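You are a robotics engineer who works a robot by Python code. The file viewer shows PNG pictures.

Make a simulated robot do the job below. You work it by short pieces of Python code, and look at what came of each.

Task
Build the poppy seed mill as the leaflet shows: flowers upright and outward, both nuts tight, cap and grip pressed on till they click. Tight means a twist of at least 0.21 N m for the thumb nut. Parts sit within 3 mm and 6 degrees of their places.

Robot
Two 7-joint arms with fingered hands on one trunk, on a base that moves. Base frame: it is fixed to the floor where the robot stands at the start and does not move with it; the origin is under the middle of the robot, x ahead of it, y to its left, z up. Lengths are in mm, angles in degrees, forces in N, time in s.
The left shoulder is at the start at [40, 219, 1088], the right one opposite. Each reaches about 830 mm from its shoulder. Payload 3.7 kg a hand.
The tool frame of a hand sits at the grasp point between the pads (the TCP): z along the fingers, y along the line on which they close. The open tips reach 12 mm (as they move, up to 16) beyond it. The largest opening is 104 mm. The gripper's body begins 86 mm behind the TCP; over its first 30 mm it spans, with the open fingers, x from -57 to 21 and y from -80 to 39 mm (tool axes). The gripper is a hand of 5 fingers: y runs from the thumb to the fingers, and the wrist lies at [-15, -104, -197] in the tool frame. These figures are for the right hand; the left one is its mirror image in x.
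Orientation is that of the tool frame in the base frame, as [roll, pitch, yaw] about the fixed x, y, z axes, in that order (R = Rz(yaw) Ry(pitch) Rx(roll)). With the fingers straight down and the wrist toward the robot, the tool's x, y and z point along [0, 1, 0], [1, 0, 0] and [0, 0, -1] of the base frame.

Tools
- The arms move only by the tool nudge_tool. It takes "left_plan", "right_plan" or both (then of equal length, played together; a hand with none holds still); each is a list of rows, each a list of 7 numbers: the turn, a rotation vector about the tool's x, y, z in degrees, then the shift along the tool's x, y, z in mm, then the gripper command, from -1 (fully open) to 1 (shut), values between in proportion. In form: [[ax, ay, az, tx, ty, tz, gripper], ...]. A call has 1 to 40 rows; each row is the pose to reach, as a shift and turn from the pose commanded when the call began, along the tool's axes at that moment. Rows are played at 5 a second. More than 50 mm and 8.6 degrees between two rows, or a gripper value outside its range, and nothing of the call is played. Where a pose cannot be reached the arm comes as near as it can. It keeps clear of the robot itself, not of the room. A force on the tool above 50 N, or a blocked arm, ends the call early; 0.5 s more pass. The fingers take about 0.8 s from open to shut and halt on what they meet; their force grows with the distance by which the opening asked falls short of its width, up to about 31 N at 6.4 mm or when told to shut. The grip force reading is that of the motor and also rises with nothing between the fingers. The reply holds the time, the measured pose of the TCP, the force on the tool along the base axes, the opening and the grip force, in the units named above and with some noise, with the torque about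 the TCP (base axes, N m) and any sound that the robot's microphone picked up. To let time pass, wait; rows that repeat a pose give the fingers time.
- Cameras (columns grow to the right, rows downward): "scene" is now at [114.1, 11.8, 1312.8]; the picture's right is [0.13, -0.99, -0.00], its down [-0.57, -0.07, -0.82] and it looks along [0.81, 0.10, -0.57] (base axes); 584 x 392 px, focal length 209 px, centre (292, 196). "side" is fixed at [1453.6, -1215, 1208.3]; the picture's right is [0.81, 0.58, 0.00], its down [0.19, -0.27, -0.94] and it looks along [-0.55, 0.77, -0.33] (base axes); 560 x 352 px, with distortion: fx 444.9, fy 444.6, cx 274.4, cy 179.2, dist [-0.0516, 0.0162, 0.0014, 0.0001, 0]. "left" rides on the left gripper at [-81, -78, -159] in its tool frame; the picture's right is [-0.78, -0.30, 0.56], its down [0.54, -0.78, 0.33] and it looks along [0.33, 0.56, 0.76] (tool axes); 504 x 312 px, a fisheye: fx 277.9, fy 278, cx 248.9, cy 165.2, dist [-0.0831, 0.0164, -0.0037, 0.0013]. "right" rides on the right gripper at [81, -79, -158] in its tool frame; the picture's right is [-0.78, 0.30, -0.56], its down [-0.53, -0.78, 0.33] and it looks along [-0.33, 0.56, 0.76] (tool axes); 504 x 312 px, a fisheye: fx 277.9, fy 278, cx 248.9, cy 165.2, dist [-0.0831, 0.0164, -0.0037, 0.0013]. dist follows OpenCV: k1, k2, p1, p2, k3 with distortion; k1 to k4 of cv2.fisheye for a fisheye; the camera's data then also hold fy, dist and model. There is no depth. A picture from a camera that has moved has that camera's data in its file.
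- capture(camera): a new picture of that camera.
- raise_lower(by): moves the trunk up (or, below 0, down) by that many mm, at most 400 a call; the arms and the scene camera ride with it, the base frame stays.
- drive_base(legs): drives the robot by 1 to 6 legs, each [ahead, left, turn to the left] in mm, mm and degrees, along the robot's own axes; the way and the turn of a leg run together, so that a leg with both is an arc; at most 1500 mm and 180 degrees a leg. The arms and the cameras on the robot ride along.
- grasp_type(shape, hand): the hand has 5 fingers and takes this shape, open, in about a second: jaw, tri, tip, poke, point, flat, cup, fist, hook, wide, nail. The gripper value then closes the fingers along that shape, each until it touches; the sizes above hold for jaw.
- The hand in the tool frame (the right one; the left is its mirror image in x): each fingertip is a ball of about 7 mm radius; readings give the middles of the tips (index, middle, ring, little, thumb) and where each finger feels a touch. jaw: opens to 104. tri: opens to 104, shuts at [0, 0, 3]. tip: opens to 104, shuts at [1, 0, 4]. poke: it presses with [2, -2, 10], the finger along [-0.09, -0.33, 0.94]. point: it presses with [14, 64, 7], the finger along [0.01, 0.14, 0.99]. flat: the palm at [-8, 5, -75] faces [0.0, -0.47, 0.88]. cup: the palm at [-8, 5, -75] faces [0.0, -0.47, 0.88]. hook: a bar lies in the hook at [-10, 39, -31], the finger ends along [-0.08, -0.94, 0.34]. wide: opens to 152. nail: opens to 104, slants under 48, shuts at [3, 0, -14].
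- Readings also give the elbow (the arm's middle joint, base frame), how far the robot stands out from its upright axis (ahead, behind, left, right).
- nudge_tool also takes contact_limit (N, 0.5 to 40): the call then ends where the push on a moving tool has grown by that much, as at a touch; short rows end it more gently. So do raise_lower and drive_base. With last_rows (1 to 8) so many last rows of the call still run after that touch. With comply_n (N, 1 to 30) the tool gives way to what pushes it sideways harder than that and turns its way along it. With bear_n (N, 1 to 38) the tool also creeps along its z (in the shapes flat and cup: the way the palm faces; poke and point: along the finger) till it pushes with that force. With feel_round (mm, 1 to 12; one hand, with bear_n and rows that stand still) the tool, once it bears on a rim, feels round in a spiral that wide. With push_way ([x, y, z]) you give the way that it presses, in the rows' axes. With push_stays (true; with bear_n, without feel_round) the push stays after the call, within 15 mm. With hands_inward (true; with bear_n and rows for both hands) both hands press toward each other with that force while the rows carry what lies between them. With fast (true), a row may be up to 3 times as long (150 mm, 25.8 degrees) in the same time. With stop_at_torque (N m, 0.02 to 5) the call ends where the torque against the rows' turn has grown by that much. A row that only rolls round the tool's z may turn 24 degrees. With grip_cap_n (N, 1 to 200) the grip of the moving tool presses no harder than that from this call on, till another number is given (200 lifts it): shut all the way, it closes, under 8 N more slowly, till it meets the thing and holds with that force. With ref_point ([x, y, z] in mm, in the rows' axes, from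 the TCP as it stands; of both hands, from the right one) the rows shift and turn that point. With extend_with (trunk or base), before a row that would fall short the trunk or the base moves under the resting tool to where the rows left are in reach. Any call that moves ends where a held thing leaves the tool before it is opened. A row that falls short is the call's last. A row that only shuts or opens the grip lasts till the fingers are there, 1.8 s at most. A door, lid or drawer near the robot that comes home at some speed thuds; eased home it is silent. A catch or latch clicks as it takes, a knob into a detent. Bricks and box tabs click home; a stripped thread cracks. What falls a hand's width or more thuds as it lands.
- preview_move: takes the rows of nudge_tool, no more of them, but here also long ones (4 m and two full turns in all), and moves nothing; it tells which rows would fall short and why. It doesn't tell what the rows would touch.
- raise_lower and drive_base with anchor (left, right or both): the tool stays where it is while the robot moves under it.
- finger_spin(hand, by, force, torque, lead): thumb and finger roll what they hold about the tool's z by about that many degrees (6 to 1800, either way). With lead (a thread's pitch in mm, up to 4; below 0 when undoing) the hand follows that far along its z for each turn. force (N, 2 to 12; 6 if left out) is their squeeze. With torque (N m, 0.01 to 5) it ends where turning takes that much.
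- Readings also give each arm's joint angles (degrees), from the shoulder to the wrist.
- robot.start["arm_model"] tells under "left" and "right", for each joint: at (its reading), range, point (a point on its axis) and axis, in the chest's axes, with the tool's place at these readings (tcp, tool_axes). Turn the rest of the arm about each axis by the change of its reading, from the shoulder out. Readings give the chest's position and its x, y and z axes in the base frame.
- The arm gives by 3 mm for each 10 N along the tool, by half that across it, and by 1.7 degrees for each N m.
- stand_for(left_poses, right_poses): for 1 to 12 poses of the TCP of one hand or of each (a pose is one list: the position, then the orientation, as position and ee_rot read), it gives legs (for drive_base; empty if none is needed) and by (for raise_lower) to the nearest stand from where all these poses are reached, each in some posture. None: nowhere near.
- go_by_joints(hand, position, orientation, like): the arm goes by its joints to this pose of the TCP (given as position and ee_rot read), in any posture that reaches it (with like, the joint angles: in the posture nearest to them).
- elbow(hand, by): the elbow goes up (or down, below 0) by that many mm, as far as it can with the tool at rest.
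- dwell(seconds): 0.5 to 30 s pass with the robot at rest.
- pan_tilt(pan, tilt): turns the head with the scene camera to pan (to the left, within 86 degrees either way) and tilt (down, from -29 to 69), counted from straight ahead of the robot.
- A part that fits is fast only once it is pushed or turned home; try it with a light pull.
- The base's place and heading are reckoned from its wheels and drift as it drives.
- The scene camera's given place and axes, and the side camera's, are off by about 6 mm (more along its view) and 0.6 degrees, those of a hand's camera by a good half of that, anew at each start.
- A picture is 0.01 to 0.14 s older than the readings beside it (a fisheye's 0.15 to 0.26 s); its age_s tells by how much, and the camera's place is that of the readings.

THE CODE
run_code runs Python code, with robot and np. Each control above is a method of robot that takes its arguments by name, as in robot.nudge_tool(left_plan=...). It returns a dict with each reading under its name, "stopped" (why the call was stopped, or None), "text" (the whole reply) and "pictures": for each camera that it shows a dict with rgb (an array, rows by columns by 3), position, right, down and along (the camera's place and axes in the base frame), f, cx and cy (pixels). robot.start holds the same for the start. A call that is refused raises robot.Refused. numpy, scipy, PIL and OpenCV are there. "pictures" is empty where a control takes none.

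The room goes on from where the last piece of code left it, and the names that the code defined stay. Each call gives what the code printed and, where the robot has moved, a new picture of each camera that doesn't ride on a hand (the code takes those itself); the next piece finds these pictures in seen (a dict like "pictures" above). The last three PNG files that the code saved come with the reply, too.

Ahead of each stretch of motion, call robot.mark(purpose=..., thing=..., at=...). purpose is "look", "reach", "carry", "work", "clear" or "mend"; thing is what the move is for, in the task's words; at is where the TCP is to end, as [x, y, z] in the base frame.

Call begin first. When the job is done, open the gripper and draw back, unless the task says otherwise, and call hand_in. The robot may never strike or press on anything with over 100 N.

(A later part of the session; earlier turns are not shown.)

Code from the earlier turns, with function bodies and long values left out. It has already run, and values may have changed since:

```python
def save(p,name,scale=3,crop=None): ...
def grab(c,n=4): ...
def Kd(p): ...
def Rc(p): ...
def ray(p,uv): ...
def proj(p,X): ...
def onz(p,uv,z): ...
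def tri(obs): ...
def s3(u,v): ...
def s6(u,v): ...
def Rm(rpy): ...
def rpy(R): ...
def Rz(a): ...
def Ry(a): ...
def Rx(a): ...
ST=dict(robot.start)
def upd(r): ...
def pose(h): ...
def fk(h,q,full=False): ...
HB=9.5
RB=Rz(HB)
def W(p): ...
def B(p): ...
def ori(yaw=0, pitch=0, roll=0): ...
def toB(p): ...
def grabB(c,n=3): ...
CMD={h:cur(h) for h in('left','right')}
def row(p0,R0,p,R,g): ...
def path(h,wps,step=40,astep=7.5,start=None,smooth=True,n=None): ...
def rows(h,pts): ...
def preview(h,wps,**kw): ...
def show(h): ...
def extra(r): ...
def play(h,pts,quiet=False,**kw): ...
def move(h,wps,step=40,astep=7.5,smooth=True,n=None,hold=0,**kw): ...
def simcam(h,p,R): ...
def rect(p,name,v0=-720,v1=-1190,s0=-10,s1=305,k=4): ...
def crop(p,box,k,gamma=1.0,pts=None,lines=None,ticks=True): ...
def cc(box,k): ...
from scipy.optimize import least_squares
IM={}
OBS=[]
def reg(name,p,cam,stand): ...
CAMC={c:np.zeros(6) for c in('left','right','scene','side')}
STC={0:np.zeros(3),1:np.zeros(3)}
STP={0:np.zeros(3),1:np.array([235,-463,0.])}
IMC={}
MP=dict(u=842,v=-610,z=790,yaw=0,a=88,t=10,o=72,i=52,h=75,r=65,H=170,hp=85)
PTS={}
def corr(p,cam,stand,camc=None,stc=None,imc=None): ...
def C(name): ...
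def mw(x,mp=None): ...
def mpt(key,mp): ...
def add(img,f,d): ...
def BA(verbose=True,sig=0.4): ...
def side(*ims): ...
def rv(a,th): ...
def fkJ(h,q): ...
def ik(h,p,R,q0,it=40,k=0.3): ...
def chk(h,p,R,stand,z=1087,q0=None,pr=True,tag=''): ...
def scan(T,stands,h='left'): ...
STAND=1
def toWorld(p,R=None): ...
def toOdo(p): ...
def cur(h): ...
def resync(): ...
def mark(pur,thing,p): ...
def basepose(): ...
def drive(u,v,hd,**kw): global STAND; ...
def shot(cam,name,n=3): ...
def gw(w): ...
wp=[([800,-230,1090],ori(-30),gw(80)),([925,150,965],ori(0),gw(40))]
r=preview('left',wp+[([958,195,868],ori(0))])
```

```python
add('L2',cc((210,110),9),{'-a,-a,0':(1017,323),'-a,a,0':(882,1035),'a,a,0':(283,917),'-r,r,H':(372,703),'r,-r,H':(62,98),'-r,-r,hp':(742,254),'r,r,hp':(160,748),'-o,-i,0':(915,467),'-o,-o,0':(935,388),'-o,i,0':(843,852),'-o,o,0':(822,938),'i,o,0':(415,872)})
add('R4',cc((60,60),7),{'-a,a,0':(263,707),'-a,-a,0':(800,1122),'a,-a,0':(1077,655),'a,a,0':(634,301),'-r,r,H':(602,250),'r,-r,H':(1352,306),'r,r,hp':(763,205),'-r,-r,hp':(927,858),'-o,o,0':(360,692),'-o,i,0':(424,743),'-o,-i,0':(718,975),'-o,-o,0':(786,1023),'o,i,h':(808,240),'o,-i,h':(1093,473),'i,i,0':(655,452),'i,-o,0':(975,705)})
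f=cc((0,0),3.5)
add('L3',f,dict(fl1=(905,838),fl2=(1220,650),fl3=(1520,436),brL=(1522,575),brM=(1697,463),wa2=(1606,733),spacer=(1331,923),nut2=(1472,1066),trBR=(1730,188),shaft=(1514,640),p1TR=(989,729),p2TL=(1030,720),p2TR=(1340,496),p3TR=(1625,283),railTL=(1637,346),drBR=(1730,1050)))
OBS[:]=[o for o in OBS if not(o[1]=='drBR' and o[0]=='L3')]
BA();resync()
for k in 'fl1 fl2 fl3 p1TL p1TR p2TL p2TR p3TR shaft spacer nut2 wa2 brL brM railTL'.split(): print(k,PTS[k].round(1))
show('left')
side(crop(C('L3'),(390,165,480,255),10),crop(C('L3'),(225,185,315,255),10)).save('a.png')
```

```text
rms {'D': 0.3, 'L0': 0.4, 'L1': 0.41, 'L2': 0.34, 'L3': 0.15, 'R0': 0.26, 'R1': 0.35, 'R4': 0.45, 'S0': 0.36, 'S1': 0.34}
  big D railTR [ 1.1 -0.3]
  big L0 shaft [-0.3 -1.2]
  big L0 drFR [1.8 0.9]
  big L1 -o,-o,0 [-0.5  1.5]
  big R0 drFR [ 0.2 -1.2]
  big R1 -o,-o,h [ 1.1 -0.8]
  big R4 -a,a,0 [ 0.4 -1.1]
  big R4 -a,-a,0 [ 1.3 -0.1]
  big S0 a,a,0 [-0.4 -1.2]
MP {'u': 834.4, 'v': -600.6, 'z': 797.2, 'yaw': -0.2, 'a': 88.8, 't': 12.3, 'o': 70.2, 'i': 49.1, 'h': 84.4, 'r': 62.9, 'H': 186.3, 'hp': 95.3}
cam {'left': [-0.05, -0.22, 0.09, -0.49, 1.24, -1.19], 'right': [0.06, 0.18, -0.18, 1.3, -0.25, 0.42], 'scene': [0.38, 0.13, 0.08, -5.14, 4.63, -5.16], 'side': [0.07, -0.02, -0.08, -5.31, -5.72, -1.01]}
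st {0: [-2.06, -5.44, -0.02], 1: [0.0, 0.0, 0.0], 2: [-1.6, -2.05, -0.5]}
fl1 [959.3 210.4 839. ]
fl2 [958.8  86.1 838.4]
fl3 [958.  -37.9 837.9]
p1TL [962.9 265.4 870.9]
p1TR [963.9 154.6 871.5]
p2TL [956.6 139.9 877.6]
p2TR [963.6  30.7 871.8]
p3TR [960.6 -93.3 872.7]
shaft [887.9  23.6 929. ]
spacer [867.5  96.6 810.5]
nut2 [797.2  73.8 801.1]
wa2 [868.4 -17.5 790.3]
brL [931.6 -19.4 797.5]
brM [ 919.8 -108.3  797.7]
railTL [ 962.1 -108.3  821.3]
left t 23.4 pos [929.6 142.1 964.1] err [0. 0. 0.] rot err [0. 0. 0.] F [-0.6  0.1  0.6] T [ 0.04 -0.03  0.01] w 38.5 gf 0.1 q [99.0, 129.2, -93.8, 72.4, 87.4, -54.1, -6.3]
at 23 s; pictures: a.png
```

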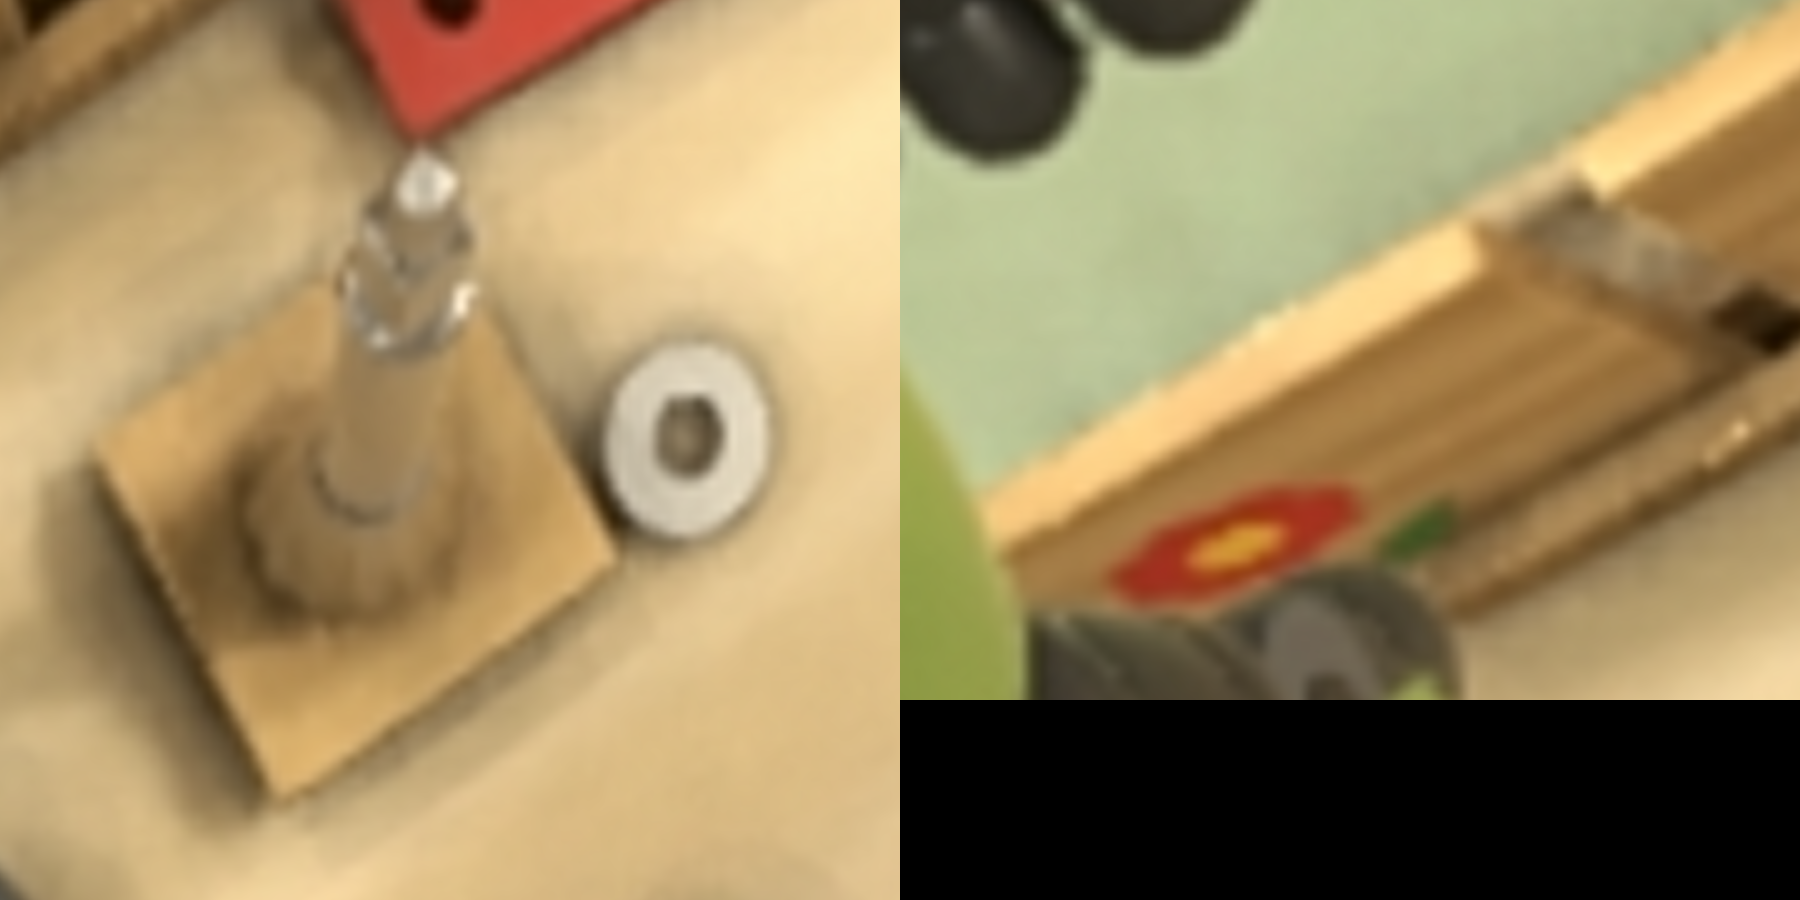

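```python
f=lambda u,v:(225+(u-900)/10,185+v/10)
print(onz(C('L3'),[f(1472,218),f(1484,268),f(985,492),f(1003,553),f(1580,160),f(1603,199)],872.5).round(1))
mark('reach','flower panel',[962.5,198,863])
move('left',[([955,190,925],ori(0)),([962.5,198,893],ori(0),gw(32))],step=30,hold=1)
shot('left','L4')
def boxl(c,h,R=np.eye(3)):
    c=np.array(c,float);L=[]
    for ax in range(3):
        for s1 in(-1,1):
            for s2 in(-1,1):
                a=np.zeros(3);a[(ax+1)%3]=s1*h[(ax+1)%3];a[(ax+2)%3]=s2*h[(ax+2)%3]
                d=np.zeros(3);d[ax]=h[ax]
                L.append([c+R@(a+d*t) for t in np.linspace(-1,1,7)])
    return L
def tips(h):
    p,R=cur(h);return [p+R@np.array(t) for t in ST[h+'_fingertips']]
crop(C('L4'),(170,60,504,312),5,pts=tips('left')+[PTS[k] for k in ['fl1','fl2','fl3','p1TR','p2TL','p2TR','p3TR','brL','spacer','shaft']]).save('left.png')
```

```text
[[965.  154.1 872.5]
 [959.4 155.1 872.5]
 [966.7 221.  872.5]
 [958.9 221.2 872.5]
 [964.1 140.8 872.5]
 [959.  140.3 872.5]]
left t 24.9 pos [963.4 198.  890.8] err [ 0.9  0.  -2.2] rot err [-0.4  0.4  0.1] F [-0.8  0.3 -0.5] T [-0.   -0.01 -0.02] w 33.1 gf 0.0 q [115.5, 118.1, -107.8, 40.5, 96.1, -51.2, -29.6]
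  | left joints allow a turn about the tool's z of: [10.0, -90.0]
at 25 s; pictures: scene, side, left.png
```

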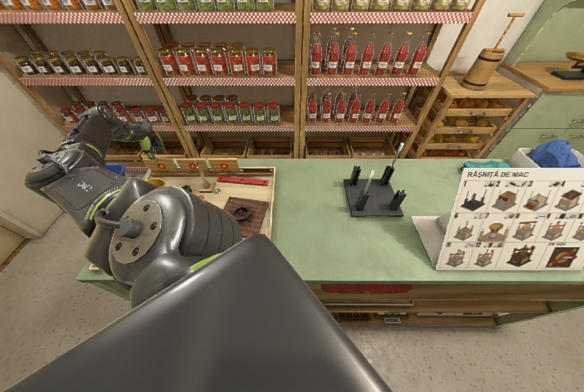

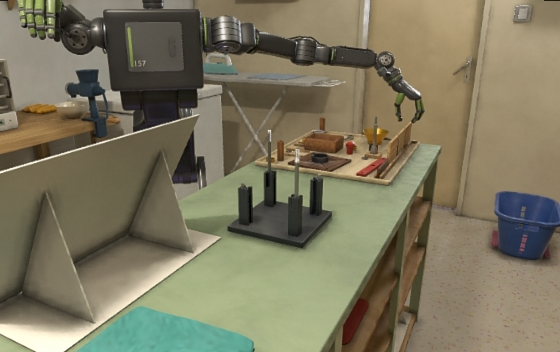

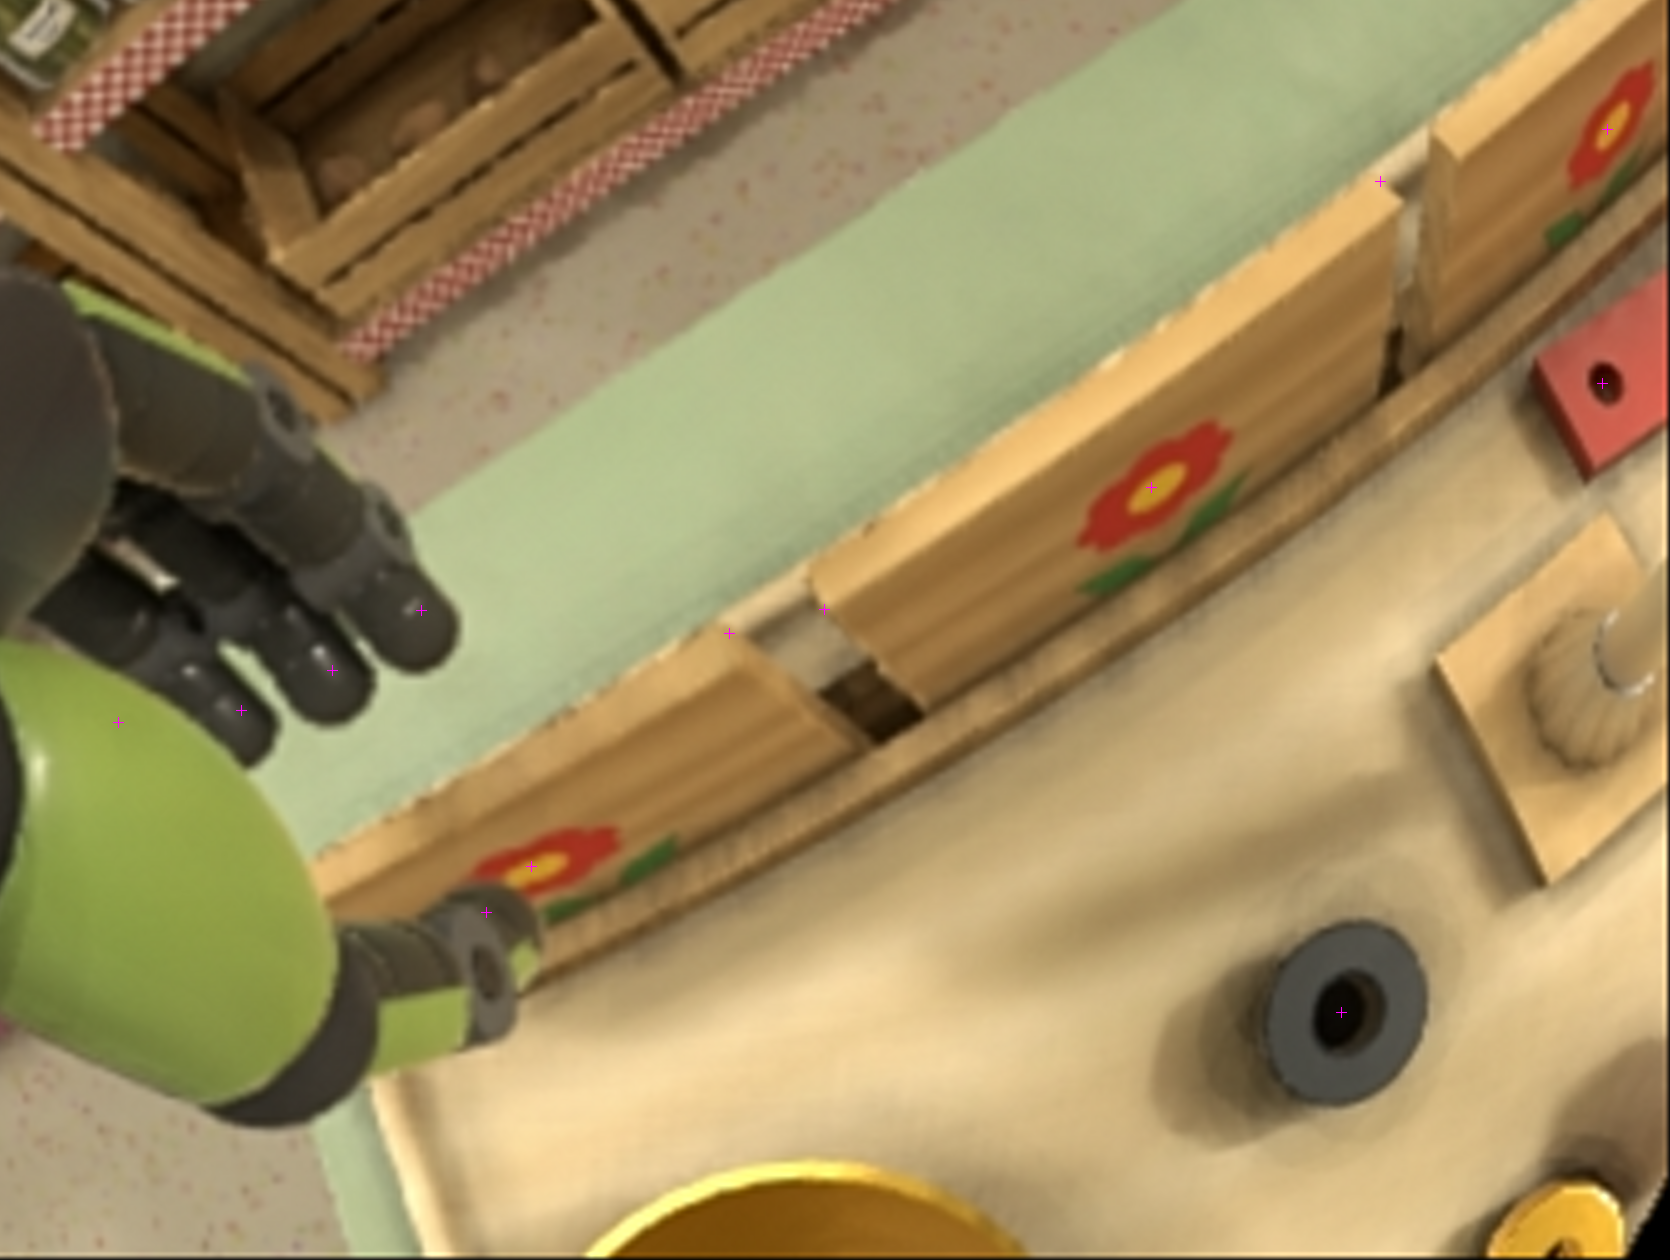

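```python
def sph(p,c,r):
    v=np.array(c)-p['position'];v/=np.linalg.norm(v);a=np.cross(v,[0,0,1.]);a/=np.linalg.norm(a);b=np.cross(v,a)
    return [c+r*(a*np.cos(t)+b*np.sin(t)) for t in np.linspace(0,2*np.pi,33)]
def circ(c,r,R=np.eye(3)): return [np.array(c,float)+R@np.array([r*np.cos(t),r*np.sin(t),0]) for t in np.linspace(0,2*np.pi,41)]
p=C('L4')
side(crop(p,(205,160,290,275),10,0.7,lines=[sph(p,t,7) for t in tips('left')]),crop(C('L3'),(205,160,290,275),10,0.7)).save('a.png')
print(ST['left_fingertips'])
```

```text
[[-6.2, 23.1, 4.2], [11.3, 22.6, 3.9], [26.9, 23.2, 0.0], [42.3, 26.1, -11.8], [0.2, -24.3, 3.3]]
at 25 s; pictures: a.png
```

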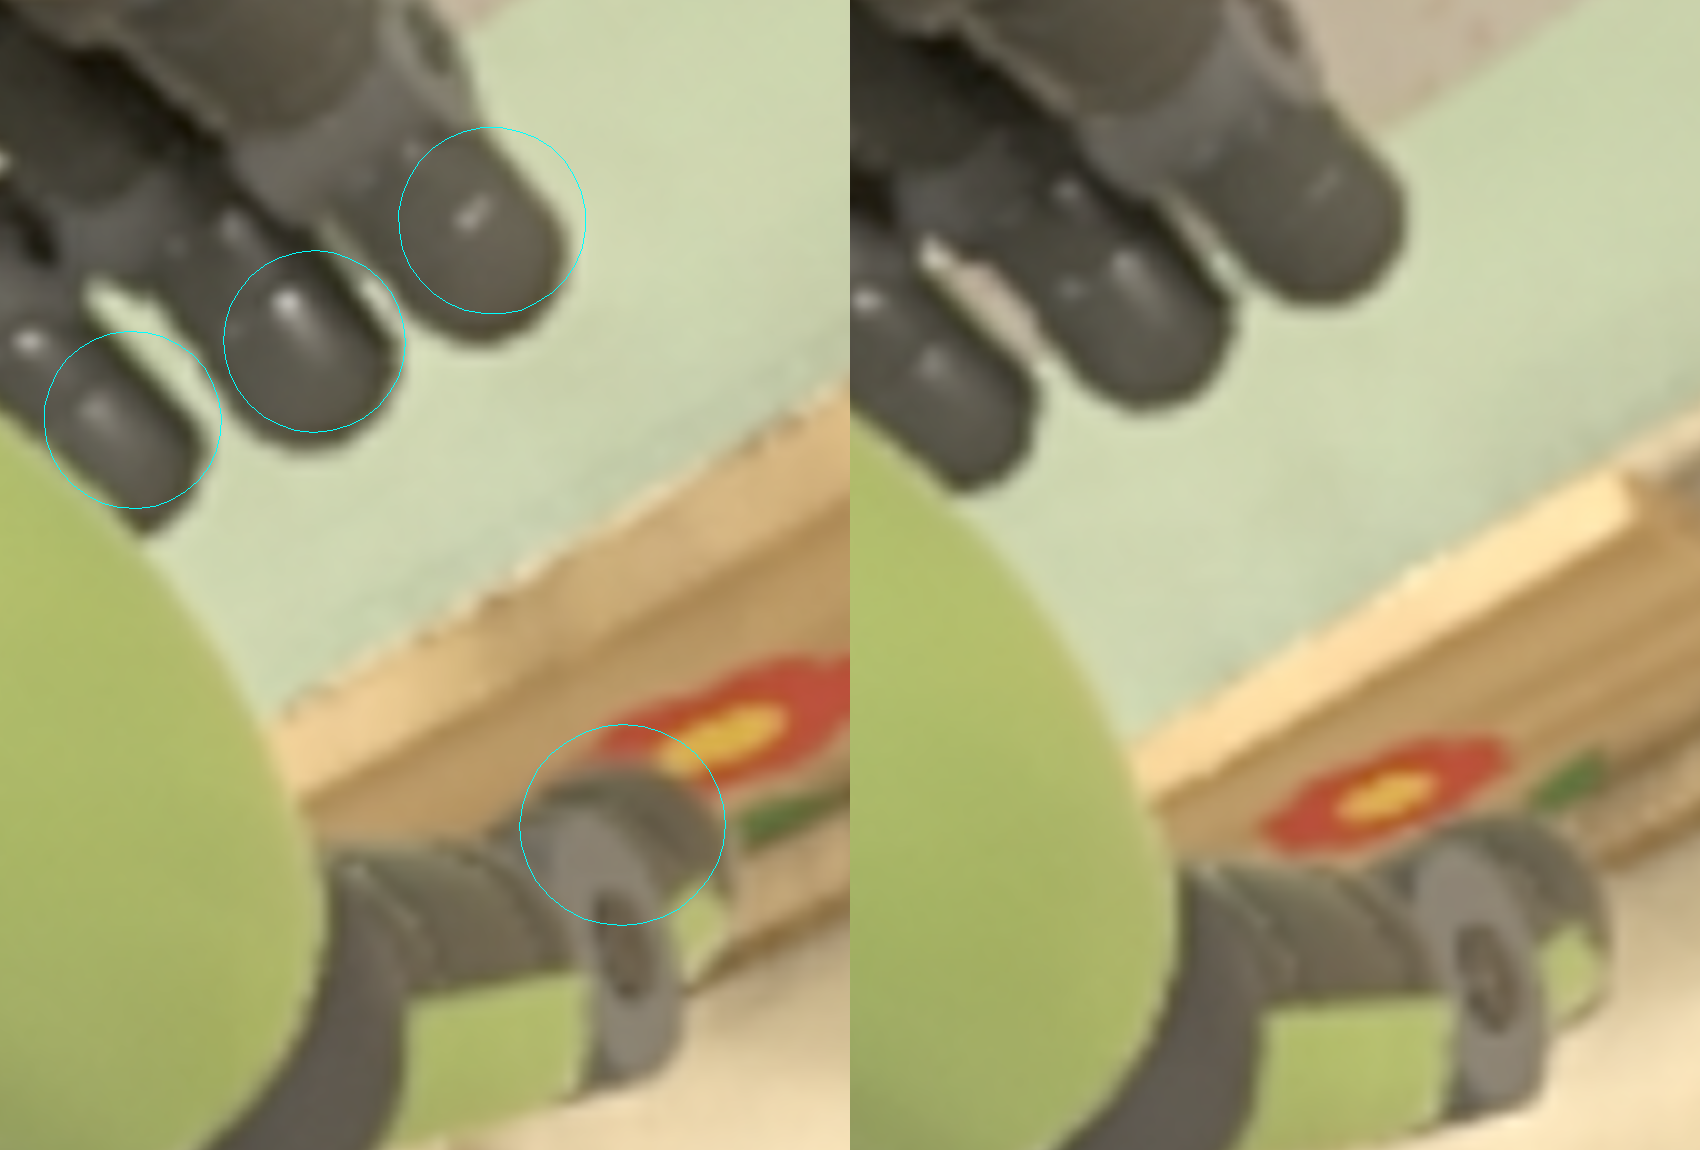

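```python
import inspect
TIPOBS=[]
def addtips(img,T,uvs):
    p,R=IM[img]['tcp']
    for t,uv in zip(T,uvs): TIPOBS.append((img,p+R@np.array(t),np.array(uv,float)))
f=cc((205,160),10)
addtips('L4',[[-6.0,23.1,4.1],[10.8,22.8,3.9],[27.1,23.3,0.2],[0,-24.2,3.3]],[f(478,257),f(309,362),f(122,452),f(632,868)])
addtips('L3',[[-6.0,27.0,4.1],[10.8,26.6,3.8],[27.2,27.2,0.2],[0,-27.8,3.3]],[f(470,218),f(295,322),f(100,408),f(658,918)])
STPRI={}
def BA(verbose=True,sig=0.4,big=1.2):
    imgs=sorted({o[0] for o in OBS});cams=list(CAMC);sts=[s for s in STC if s!=1];mk=list(MP)
    free=sorted({o[1] for o in OBS if ',' not in o[1]})
    free=[k for k in free if sum(o[1]==k for o in OBS)>=2]
    for k in free:
        if k not in PTS: PTS[k]=tri([(C(o[0]),o[2]) for o in OBS if o[1]==k])[0]
    by={n:[o for o in OBS if o[0]==n and (',' in o[1] or o[1] in free)] for n in imgs}
    imgs=[n for n in imgs if by[n]]
    x0=np.concatenate([CAMC[c] for c in cams]+[STC[s] for s in sts]+[[MP[k] for k in mk]]+[IMC.get(n,np.zeros(6)) for n in imgs]+[PTS[k] for k in free])
    def un(x):
        i=0;cc_={};sc={1:np.zeros(3)};ic={};pt={}
        for c in cams: cc_[c]=x[i:i+6];i+=6
        for s in sts: sc[s]=x[i:i+3];i+=3
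        mp=dict(zip(mk,x[i:i+len(mk)]));i+=len(mk)
        for n in imgs: ic[n]=x[i:i+6];i+=6
        for k in free: pt[k]=x[i:i+3];i+=3
        return cc_,sc,mp,ic,pt
    pri=dict(left=[.25]*3+[2]*3,right=[.25]*3+[2]*3,scene=[.4]*3+[4,4,6],side=[.8]*3+[15]*3)
    MP0=dict(MP);UV={n:np.array([o[2] for o in by[n]]) for n in imgs}
    code={o[1]:compile('('+o[1]+')','k','eval') for o in OBS if ',' in o[1]}
    tim=sorted({t[0] for t in TIPOBS});memo={}
    def res(x,det=False):
        cc_,sc,mp,ic,pt=un(x);r=[];D={}
        key=tuple(mp.values())
        if memo.get('k')!=key:
            Q=Rz(mp['yaw']);o_=np.array([mp['u'],mp['v'],mp['z']])
            memo['k']=key;memo['m']={k:Q@np.array(eval(c,{},mp),float)+o_ for k,c in code.items()}
        pt2={**memo['m'],**pt}
        for n in imgs:
            e=IM[n];X=np.array([pt2[o[1]] for o in by[n]])
            kk=(cc_[e['cam']].tobytes(),ic[n].tobytes(),b'' if e['stand'] is None else sc[e['stand']].tobytes(),X.tobytes())
            if n in memo and memo[n][0]==kk: d=memo[n][1]
            else:
                d=proj(corr(e['p'],e['cam'],e['stand'],cc_,sc,ic[n]),X)-UV[n];memo[n]=(kk,d)
            D[n]=d
            d=d.ravel()/sig;r.append(np.sign(d)*np.sqrt(4*(np.sqrt(1+d*d/2)-1)))
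            r.append(ic[n]/([.06]*3+[.35]*3))
        for n in tim:
            e=IM[n];T=[t for t in TIPOBS if t[0]==n];kk=cc_[e['cam']].tobytes()
            if 't'+n in memo and memo['t'+n][0]==kk: d=memo['t'+n][1]
            else:
                d=proj(corr(e['p'],e['cam'],None,cc_),np.array([t[1] for t in T]))-np.array([t[2] for t in T]);memo['t'+n]=(kk,d)
            r.append(d.ravel()/1.0)
            if det and verbose: print('tips',n,d.mean(0).round(1))
        if det: return D
        for k,X,w in TOUCH: r.append([(pt2[k][2]-X)/w])
        for c in cams: r.append(cc_[c]/pri[c])
        for s in sts: r.append(sc[s]/[25,25,2])
        r.append([(mp[k]-MP0[k])/50 for k in mk])
        return np.concatenate(r)
    s=least_squares(res,x0,method='lm',max_nfev=15*len(x0))
    cc_,sc,mp,ic,pt=un(s.x);CAMC.update(cc_)
    old={h:(toOdo(CMD[h][0]),Rz(-STC[STAND][2])@CMD[h][1]) for h in CMD}
    STC.update(sc);MP.update(mp);IMC.update(ic);PTS.update(pt)
    for h in CMD: CMD[h]=toWorld(*old[h])
    if verbose:
        D=res(s.x,True)
        print('rms',{n:round(float(np.sqrt((d**2).mean())),2) for n,d in D.items()})
        for n in imgs:
            for o,d in zip(by[n],D[n]):
                if np.abs(d).max()>big: print('  big',n,o[1],d.round(1))
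        print('MP',{k:round(float(v),1) for k,v in MP.items()})
        print('cam',{k:v.round(2).tolist() for k,v in CAMC.items()});print('st',{k:v.round(2).tolist() for k,v in STC.items()})
TOUCH=[]
def drop(*pairs): OBS[:]=[o for o in OBS if (o[0],o[1]) not in pairs]
drop(('L0','drFR'),('R0','drFR'),('L1','-o,-o,0'),('S0','a,a,0'),('L0','p2TL'),('S1','p2TL'),('L0','p1TR'),('S1','p1TR'),('L0','p2TR'),('S1','p2TR'),('L0','shaft'))
add('L4',cc((170,60),5),dict(fl1=(535,869),fl2=(1158,488),fl3=(1611,126),brL=(1605,383),spacer=(1348,1012),p1TR=(732,641),p2TL=(816,585),p2TR=(1387,190),p3TL=(1446,143),blkBL=(1437,660),blkFL=(1546,884)))
add('L3',lambda u,v:(390+u/10,165+v/10),dict(blkBL=(94,440),blkFL=(278,802),blkFR=(618,557),wa2=(688,437),shaft=(427,184)))
add('L3',cc((0,0),3.5),dict(p3TL=(1380,467)))
add('L3',lambda u,v:(225+(u-900)/10,185+v/10),dict(p1TR=(1478,243),p2TL=(1592,180)))
import time;t0=time.time();BA();print(time.time()-t0)
for k in 'fl1 fl2 fl3 p1TL p1TR p2TL p2TR p3TL p3TR shaft spacer nut2 wa2 brL brM railTL'.split(): print(k,PTS[k].round(1))
show('left')
f=cc((170,60),5);print(onz(C('L4'),[f(721,622),f(743,660),f(310,862),f(326,904),f(808,568),f(823,603),f(1374,171),f(1402,207)],PTS['p1TR'][2]).round(1))
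```

```text
tips L3 [-0.4  0.5]
tips L4 [ 0.4 -0.7]
rms {'D': 0.28, 'L0': 0.28, 'L1': 0.35, 'L2': 0.34, 'L3': 0.31, 'L4': 0.21, 'R0': 0.2, 'R1': 0.35, 'R4': 0.45, 'S0': 0.28, 'S1': 0.34}
  big R4 -a,-a,0 [ 1.3 -0. ]
MP {'u': 836.3, 'v': -601.7, 'z': 796.0, 'yaw': -0.3, 'a': 89.0, 't': 12.2, 'o': 70.3, 'i': 49.2, 'h': 84.6, 'r': 62.9, 'H': 186.6, 'hp': 95.4}
cam {'left': [-0.07, -0.16, 0.13, -0.57, -0.71, 0.07], 'right': [0.06, 0.21, -0.17, 2.11, -0.61, 1.75], 'scene': [0.37, 0.18, 0.12, -4.5, 4.14, -4.05], 'side': [0.09, -0.0, -0.09, -4.48, -3.91, -3.69]}
st {0: [-1.67, -3.9, -0.06], 1: [0.0, 0.0, 0.0], 2: [-0.92, -2.32, -0.41]}
4.549000024795532
fl1 [960.7 210.1 838.8]
fl2 [960.4  85.8 838.1]
fl3 [960.3 -38.5 837.3]
p1TL [965.4 264.9 870.2]
p1TR [965.7 155.7 868.8]
p2TL [965.1 140.7 870.5]
p2TR [965.3  30.4 869.8]
p3TL [965.3  15.3 869.8]
p3TR [962.8 -93.7 871.8]
shaft [889.3  23.7 929.6]
spacer [869.2  96.1 810.3]
nut2 [798.8  73.5 800.7]
wa2 [870.8 -18.3 789.4]
brL [933.7 -19.9 796.6]
brM [ 921.8 -108.9  796.8]
railTL [ 964.2 -108.9  820.3]
left t 24.9 pos [963.3 199.  890.8] err [ 0.9  0.  -2.2] rot err [-0.4  0.4  0.1] F [-0.8  0.3 -0.5] T [-0.   -0.01 -0.02] w 33.1 gf 0.0 q [115.5, 118.1, -107.8, 40.5, 96.1, -51.2, -29.6]
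[[969.4 155.9 868.8]
 [962.3 155.4 868.8]
 [969.7 234.9 868.8]
 [961.6 234.4 868.8]
 [969.2 140.7 868.8]
 [963.3 141.2 868.8]
 [969.2  29.5 868.8]
 [961.7  29.9 868.8]]
at 25 s; pictures: none, as the robot has not moved
```

```python
def go(h,wps,**kw):
    CMD[h]=cur(h);return move(h,wps,**kw)
def grip(h,g,hold=0,**kw):
    p,R=CMD[h];return play(h,[(p,R,g)]*(1+hold),**kw)
go('left',[([964.3,199,861],ori(0),gw(26))],step=15,contact_limit=6)
r=grip('left',1,grip_cap_n=22)
print(ST['left_fingertips'])
shot('left','L5')
crop(C('L5'),(170,100,400,312),5).save('left.png')
```

```text
left t 27.2 pos [961.2 199.1 862.5] err [-3.1  0.1  1.5] rot err [-0.1 -0.   0.3] F [-0.7  0.1 -0.8] T [-0.01  0.01  0.01] w 24.5 gf 0.0 q [121.6, 118.5, -113.7, 38.1, 96.3, -48.4, -32.3]
  | left joints allow a turn about the tool's z of: [10.0, -90.0]
left t 28.5 pos [961.7 198.8 862.9] err [-2.6 -0.2  1.9] rot err [ 0.  -0.   0.2] F [-0.4  1.   0.2] T [ 0.04 -0.02 -0.09] w 1.4 gf 21.9 q [121.6, 118.4, -113.7, 38.1, 96.3, -48.4, -32.4]
  | left_mean force: [0.16, 0.18, 0.39] | left_touch: [[-5.9, 1.6, 5.5], [12.2, 0.8, 4.1], [28.3, 0.4, 2.1], -, [-0.3, -7.3, 3.5]] | right_mean force: [0.15, 0.04, -0.07] | left joints allow a turn about the tool's z of: [10.0, -90.0]
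[[-5.3, 6.4, 4.7], [11.6, 7.7, 3.3], [28.3, 6.3, 1.6], [42.6, 3.9, -12.1], [-0.3, -12.3, 3.5]]
at 29 s; pictures: scene, side, left.png
```

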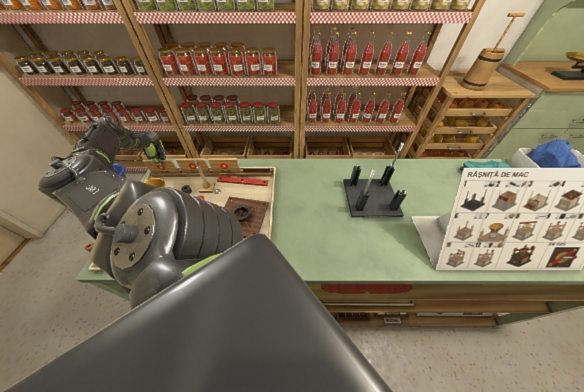

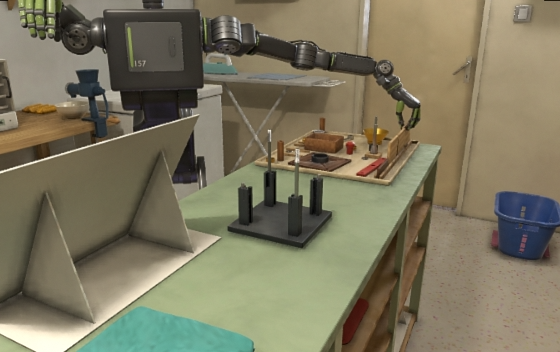

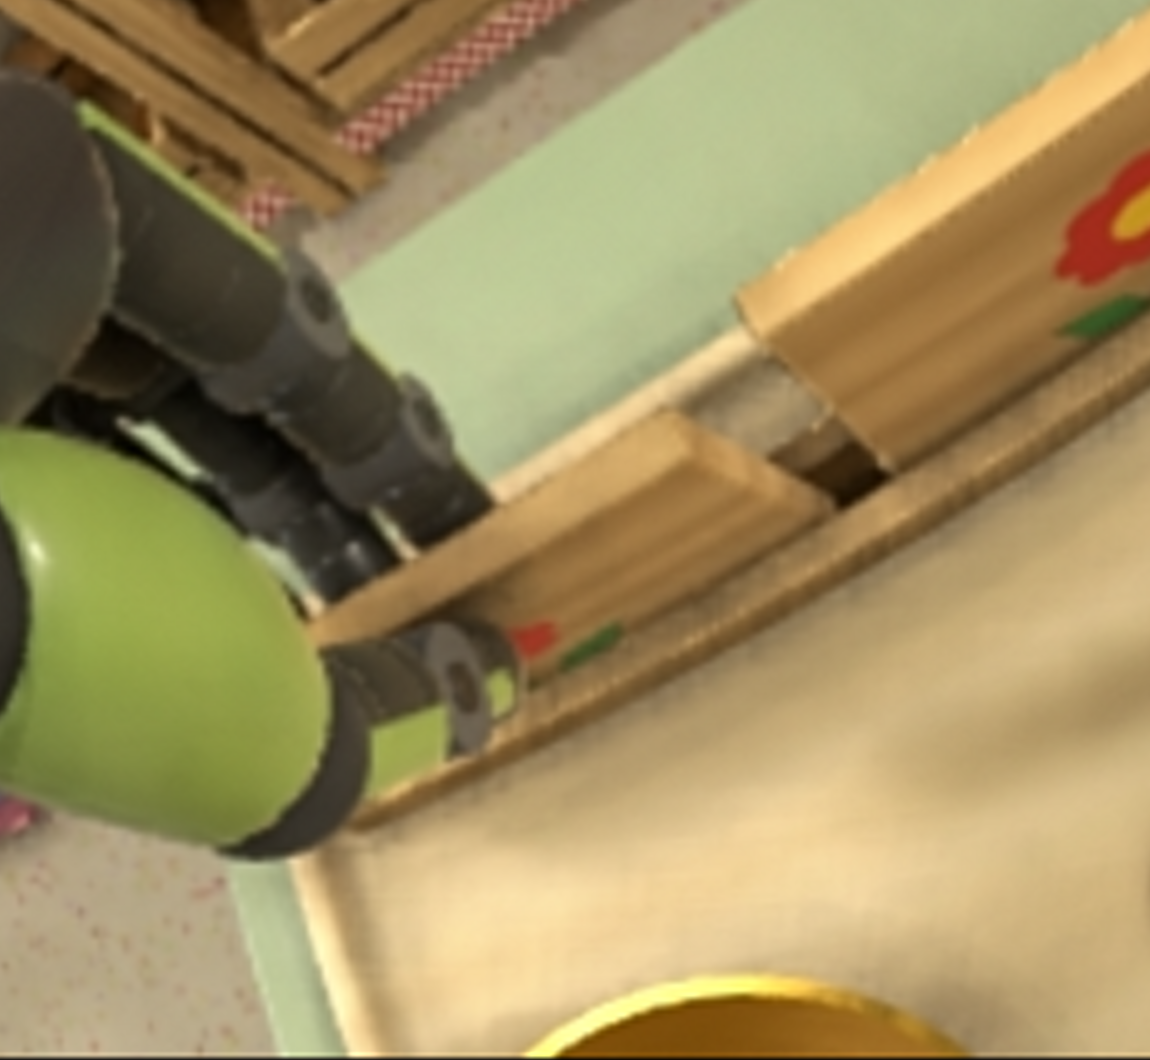

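```python
mark('carry','flower panel',[824,-545,873])
wp=[([963,199,895],ori(0)),([945,170,1030],ori(-8)),([880,-120,1060],ori(-50)),([824,-490,985],ori(-90))]
r=preview('left',wp,step=45)
if 'every row' in r['text']:
    move('left',[([964,199,885],ori(0))],step=12)
    move('left',[([950,180,1020],ori(-5)),([880,-120,1060],ori(-50)),([824,-495,985],ori(-90))],step=45,hold=2)
    print(ST['left_fingertips'])
    shot('left','L6');shot('side','D2')
    crop(C('L6'),(150,60,450,312),5,0.75).save('left.png');crop(C('D2'),(200,60,380,255),6,.7).save('a.png')
```

```text
21 rows: every row is in reach
left fingertips at the last pose, as now bent (base frame): [[888.0, -349.0, 980.0], [905.0, -347.0, 980.0], [922.0, -343.0, 983.0], [936.0, -338.0, 996.0], [891.0, -330.0, 981.0]]
left t 29.5 pos [961.1 198.  888. ] err [-2.9 -1.   3. ] rot err [ 0.  -0.   0.3] F [-0.5  0.2  0.1] T [-0.01  0.02  0.04] w 0.1 gf 21.7 q [116.0, 119.1, -108.4, 42.1, 95.2, -50.1, -28.9]
  | left_touch: [[-7.5, 2.7, 4.6], [9.7, 2.5, 3.1], [27.2, 0.8, -0.1], -, [-0.4, -6.2, 3.1]] | left joints allow a turn about the tool's z of: [10.0, -90.0]
left t 35.3 pos [ 821.9 -496.   983.9] err [-2.1 -1.  -1.1] rot err [ 0.  -0.2  0.3] F [ 0.6  0.3 -0.2] T [-0.03 -0.    0.01] w 0.1 gf 22.2 q [87.9, 70.1, -88.4, 94.9, 98.5, -53.7, -15.8]
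  | left_mean force: [-0.16, -0.19, -0.74] | left_touch: [[-6.7, 3.7, 4.9], [9.4, 1.5, 3.2], [27.7, 1.3, 0.6], -, [0.2, -6.1, 2.3]] | right_mean force: [-0.2, -0.35, -0.08] | left joints allow a turn about the tool's z of: [140.0, -190.0]
[[-6.4, 6.3, 5.2], [9.5, 6.5, 4.0], [27.2, 5.8, -0.2], [42.2, 2.2, -12.5], [-1.2, -9.4, 3.1]]
at 35 s; pictures: scene, side, left.png, a.png
```

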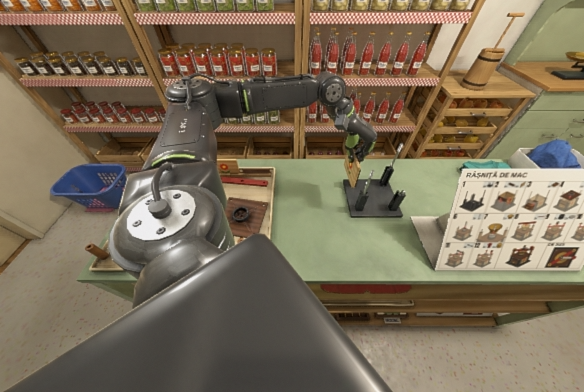

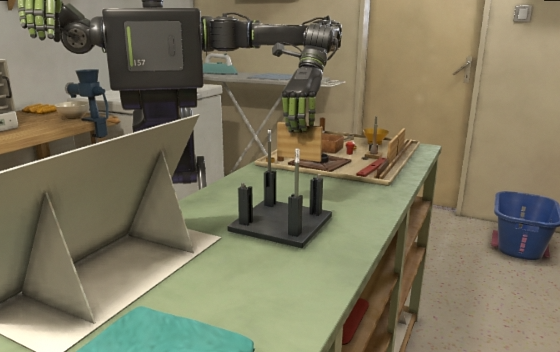

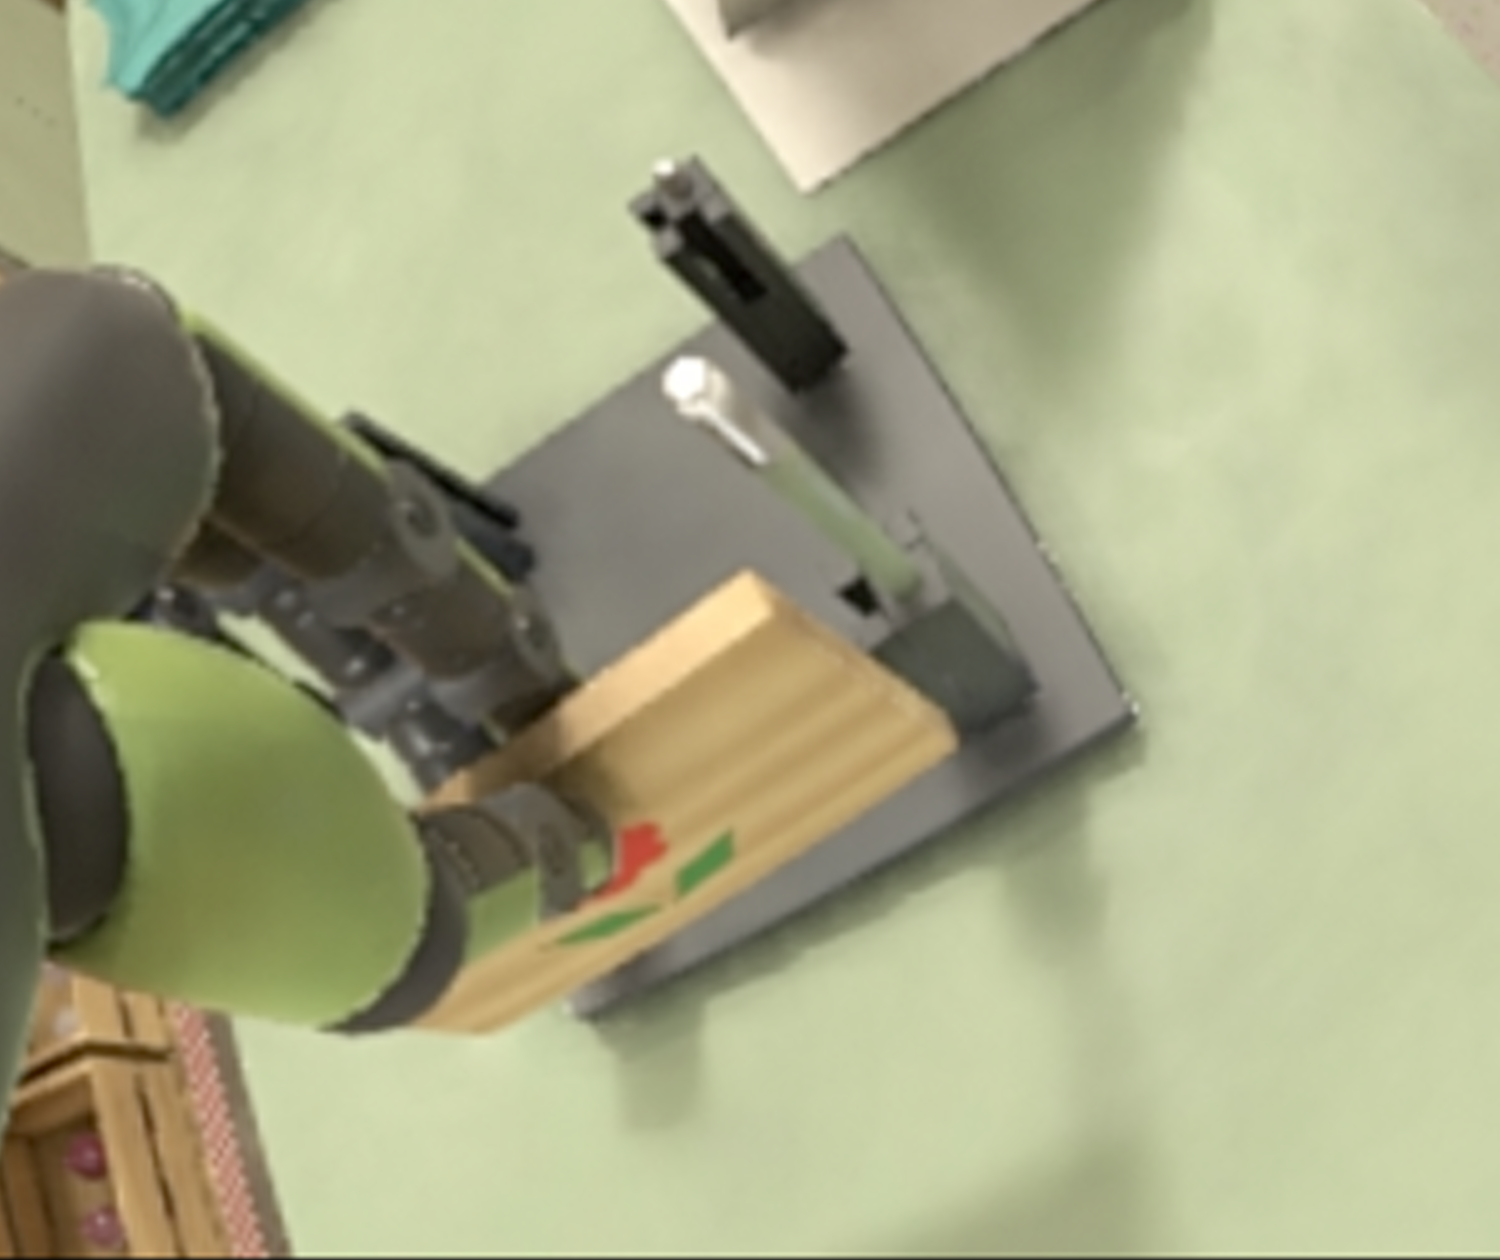

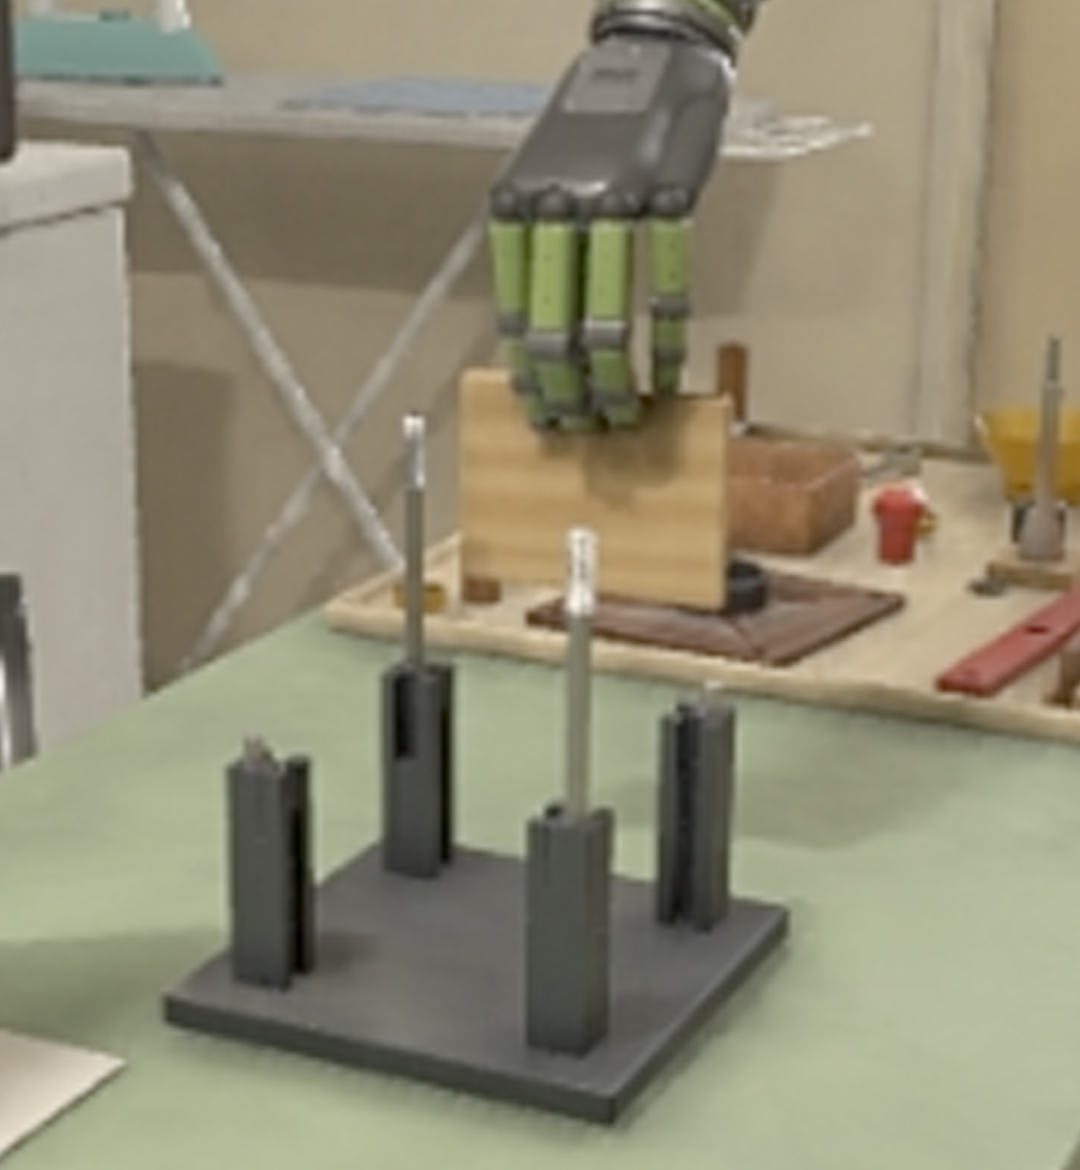

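```python
def mill_lines():
    m=MP;L=[];Q=Rz(m['yaw'])
    L+=boxl(mw([0,0,-m['t']/2]),[m['a'],m['a'],m['t']/2],Q)
    c=(m['o']+m['i'])/2;w=(m['o']-m['i'])/2
    for sx in(-1,1):
        for sy in(-1,1): L+=boxl(mw([sx*c,sy*c,m['h']/2]),[w,w,m['h']/2],Q)
    return L
side(crop(C('L6'),(268,85,328,145),14,0.6),crop(C('L6'),(290,145,365,215),13,0.6)).save('a.png')
crop(C('D2'),(265,112,335,170),16,0.8).save('b.png')
```

```text
at 35 s; pictures: a.png, b.png
```

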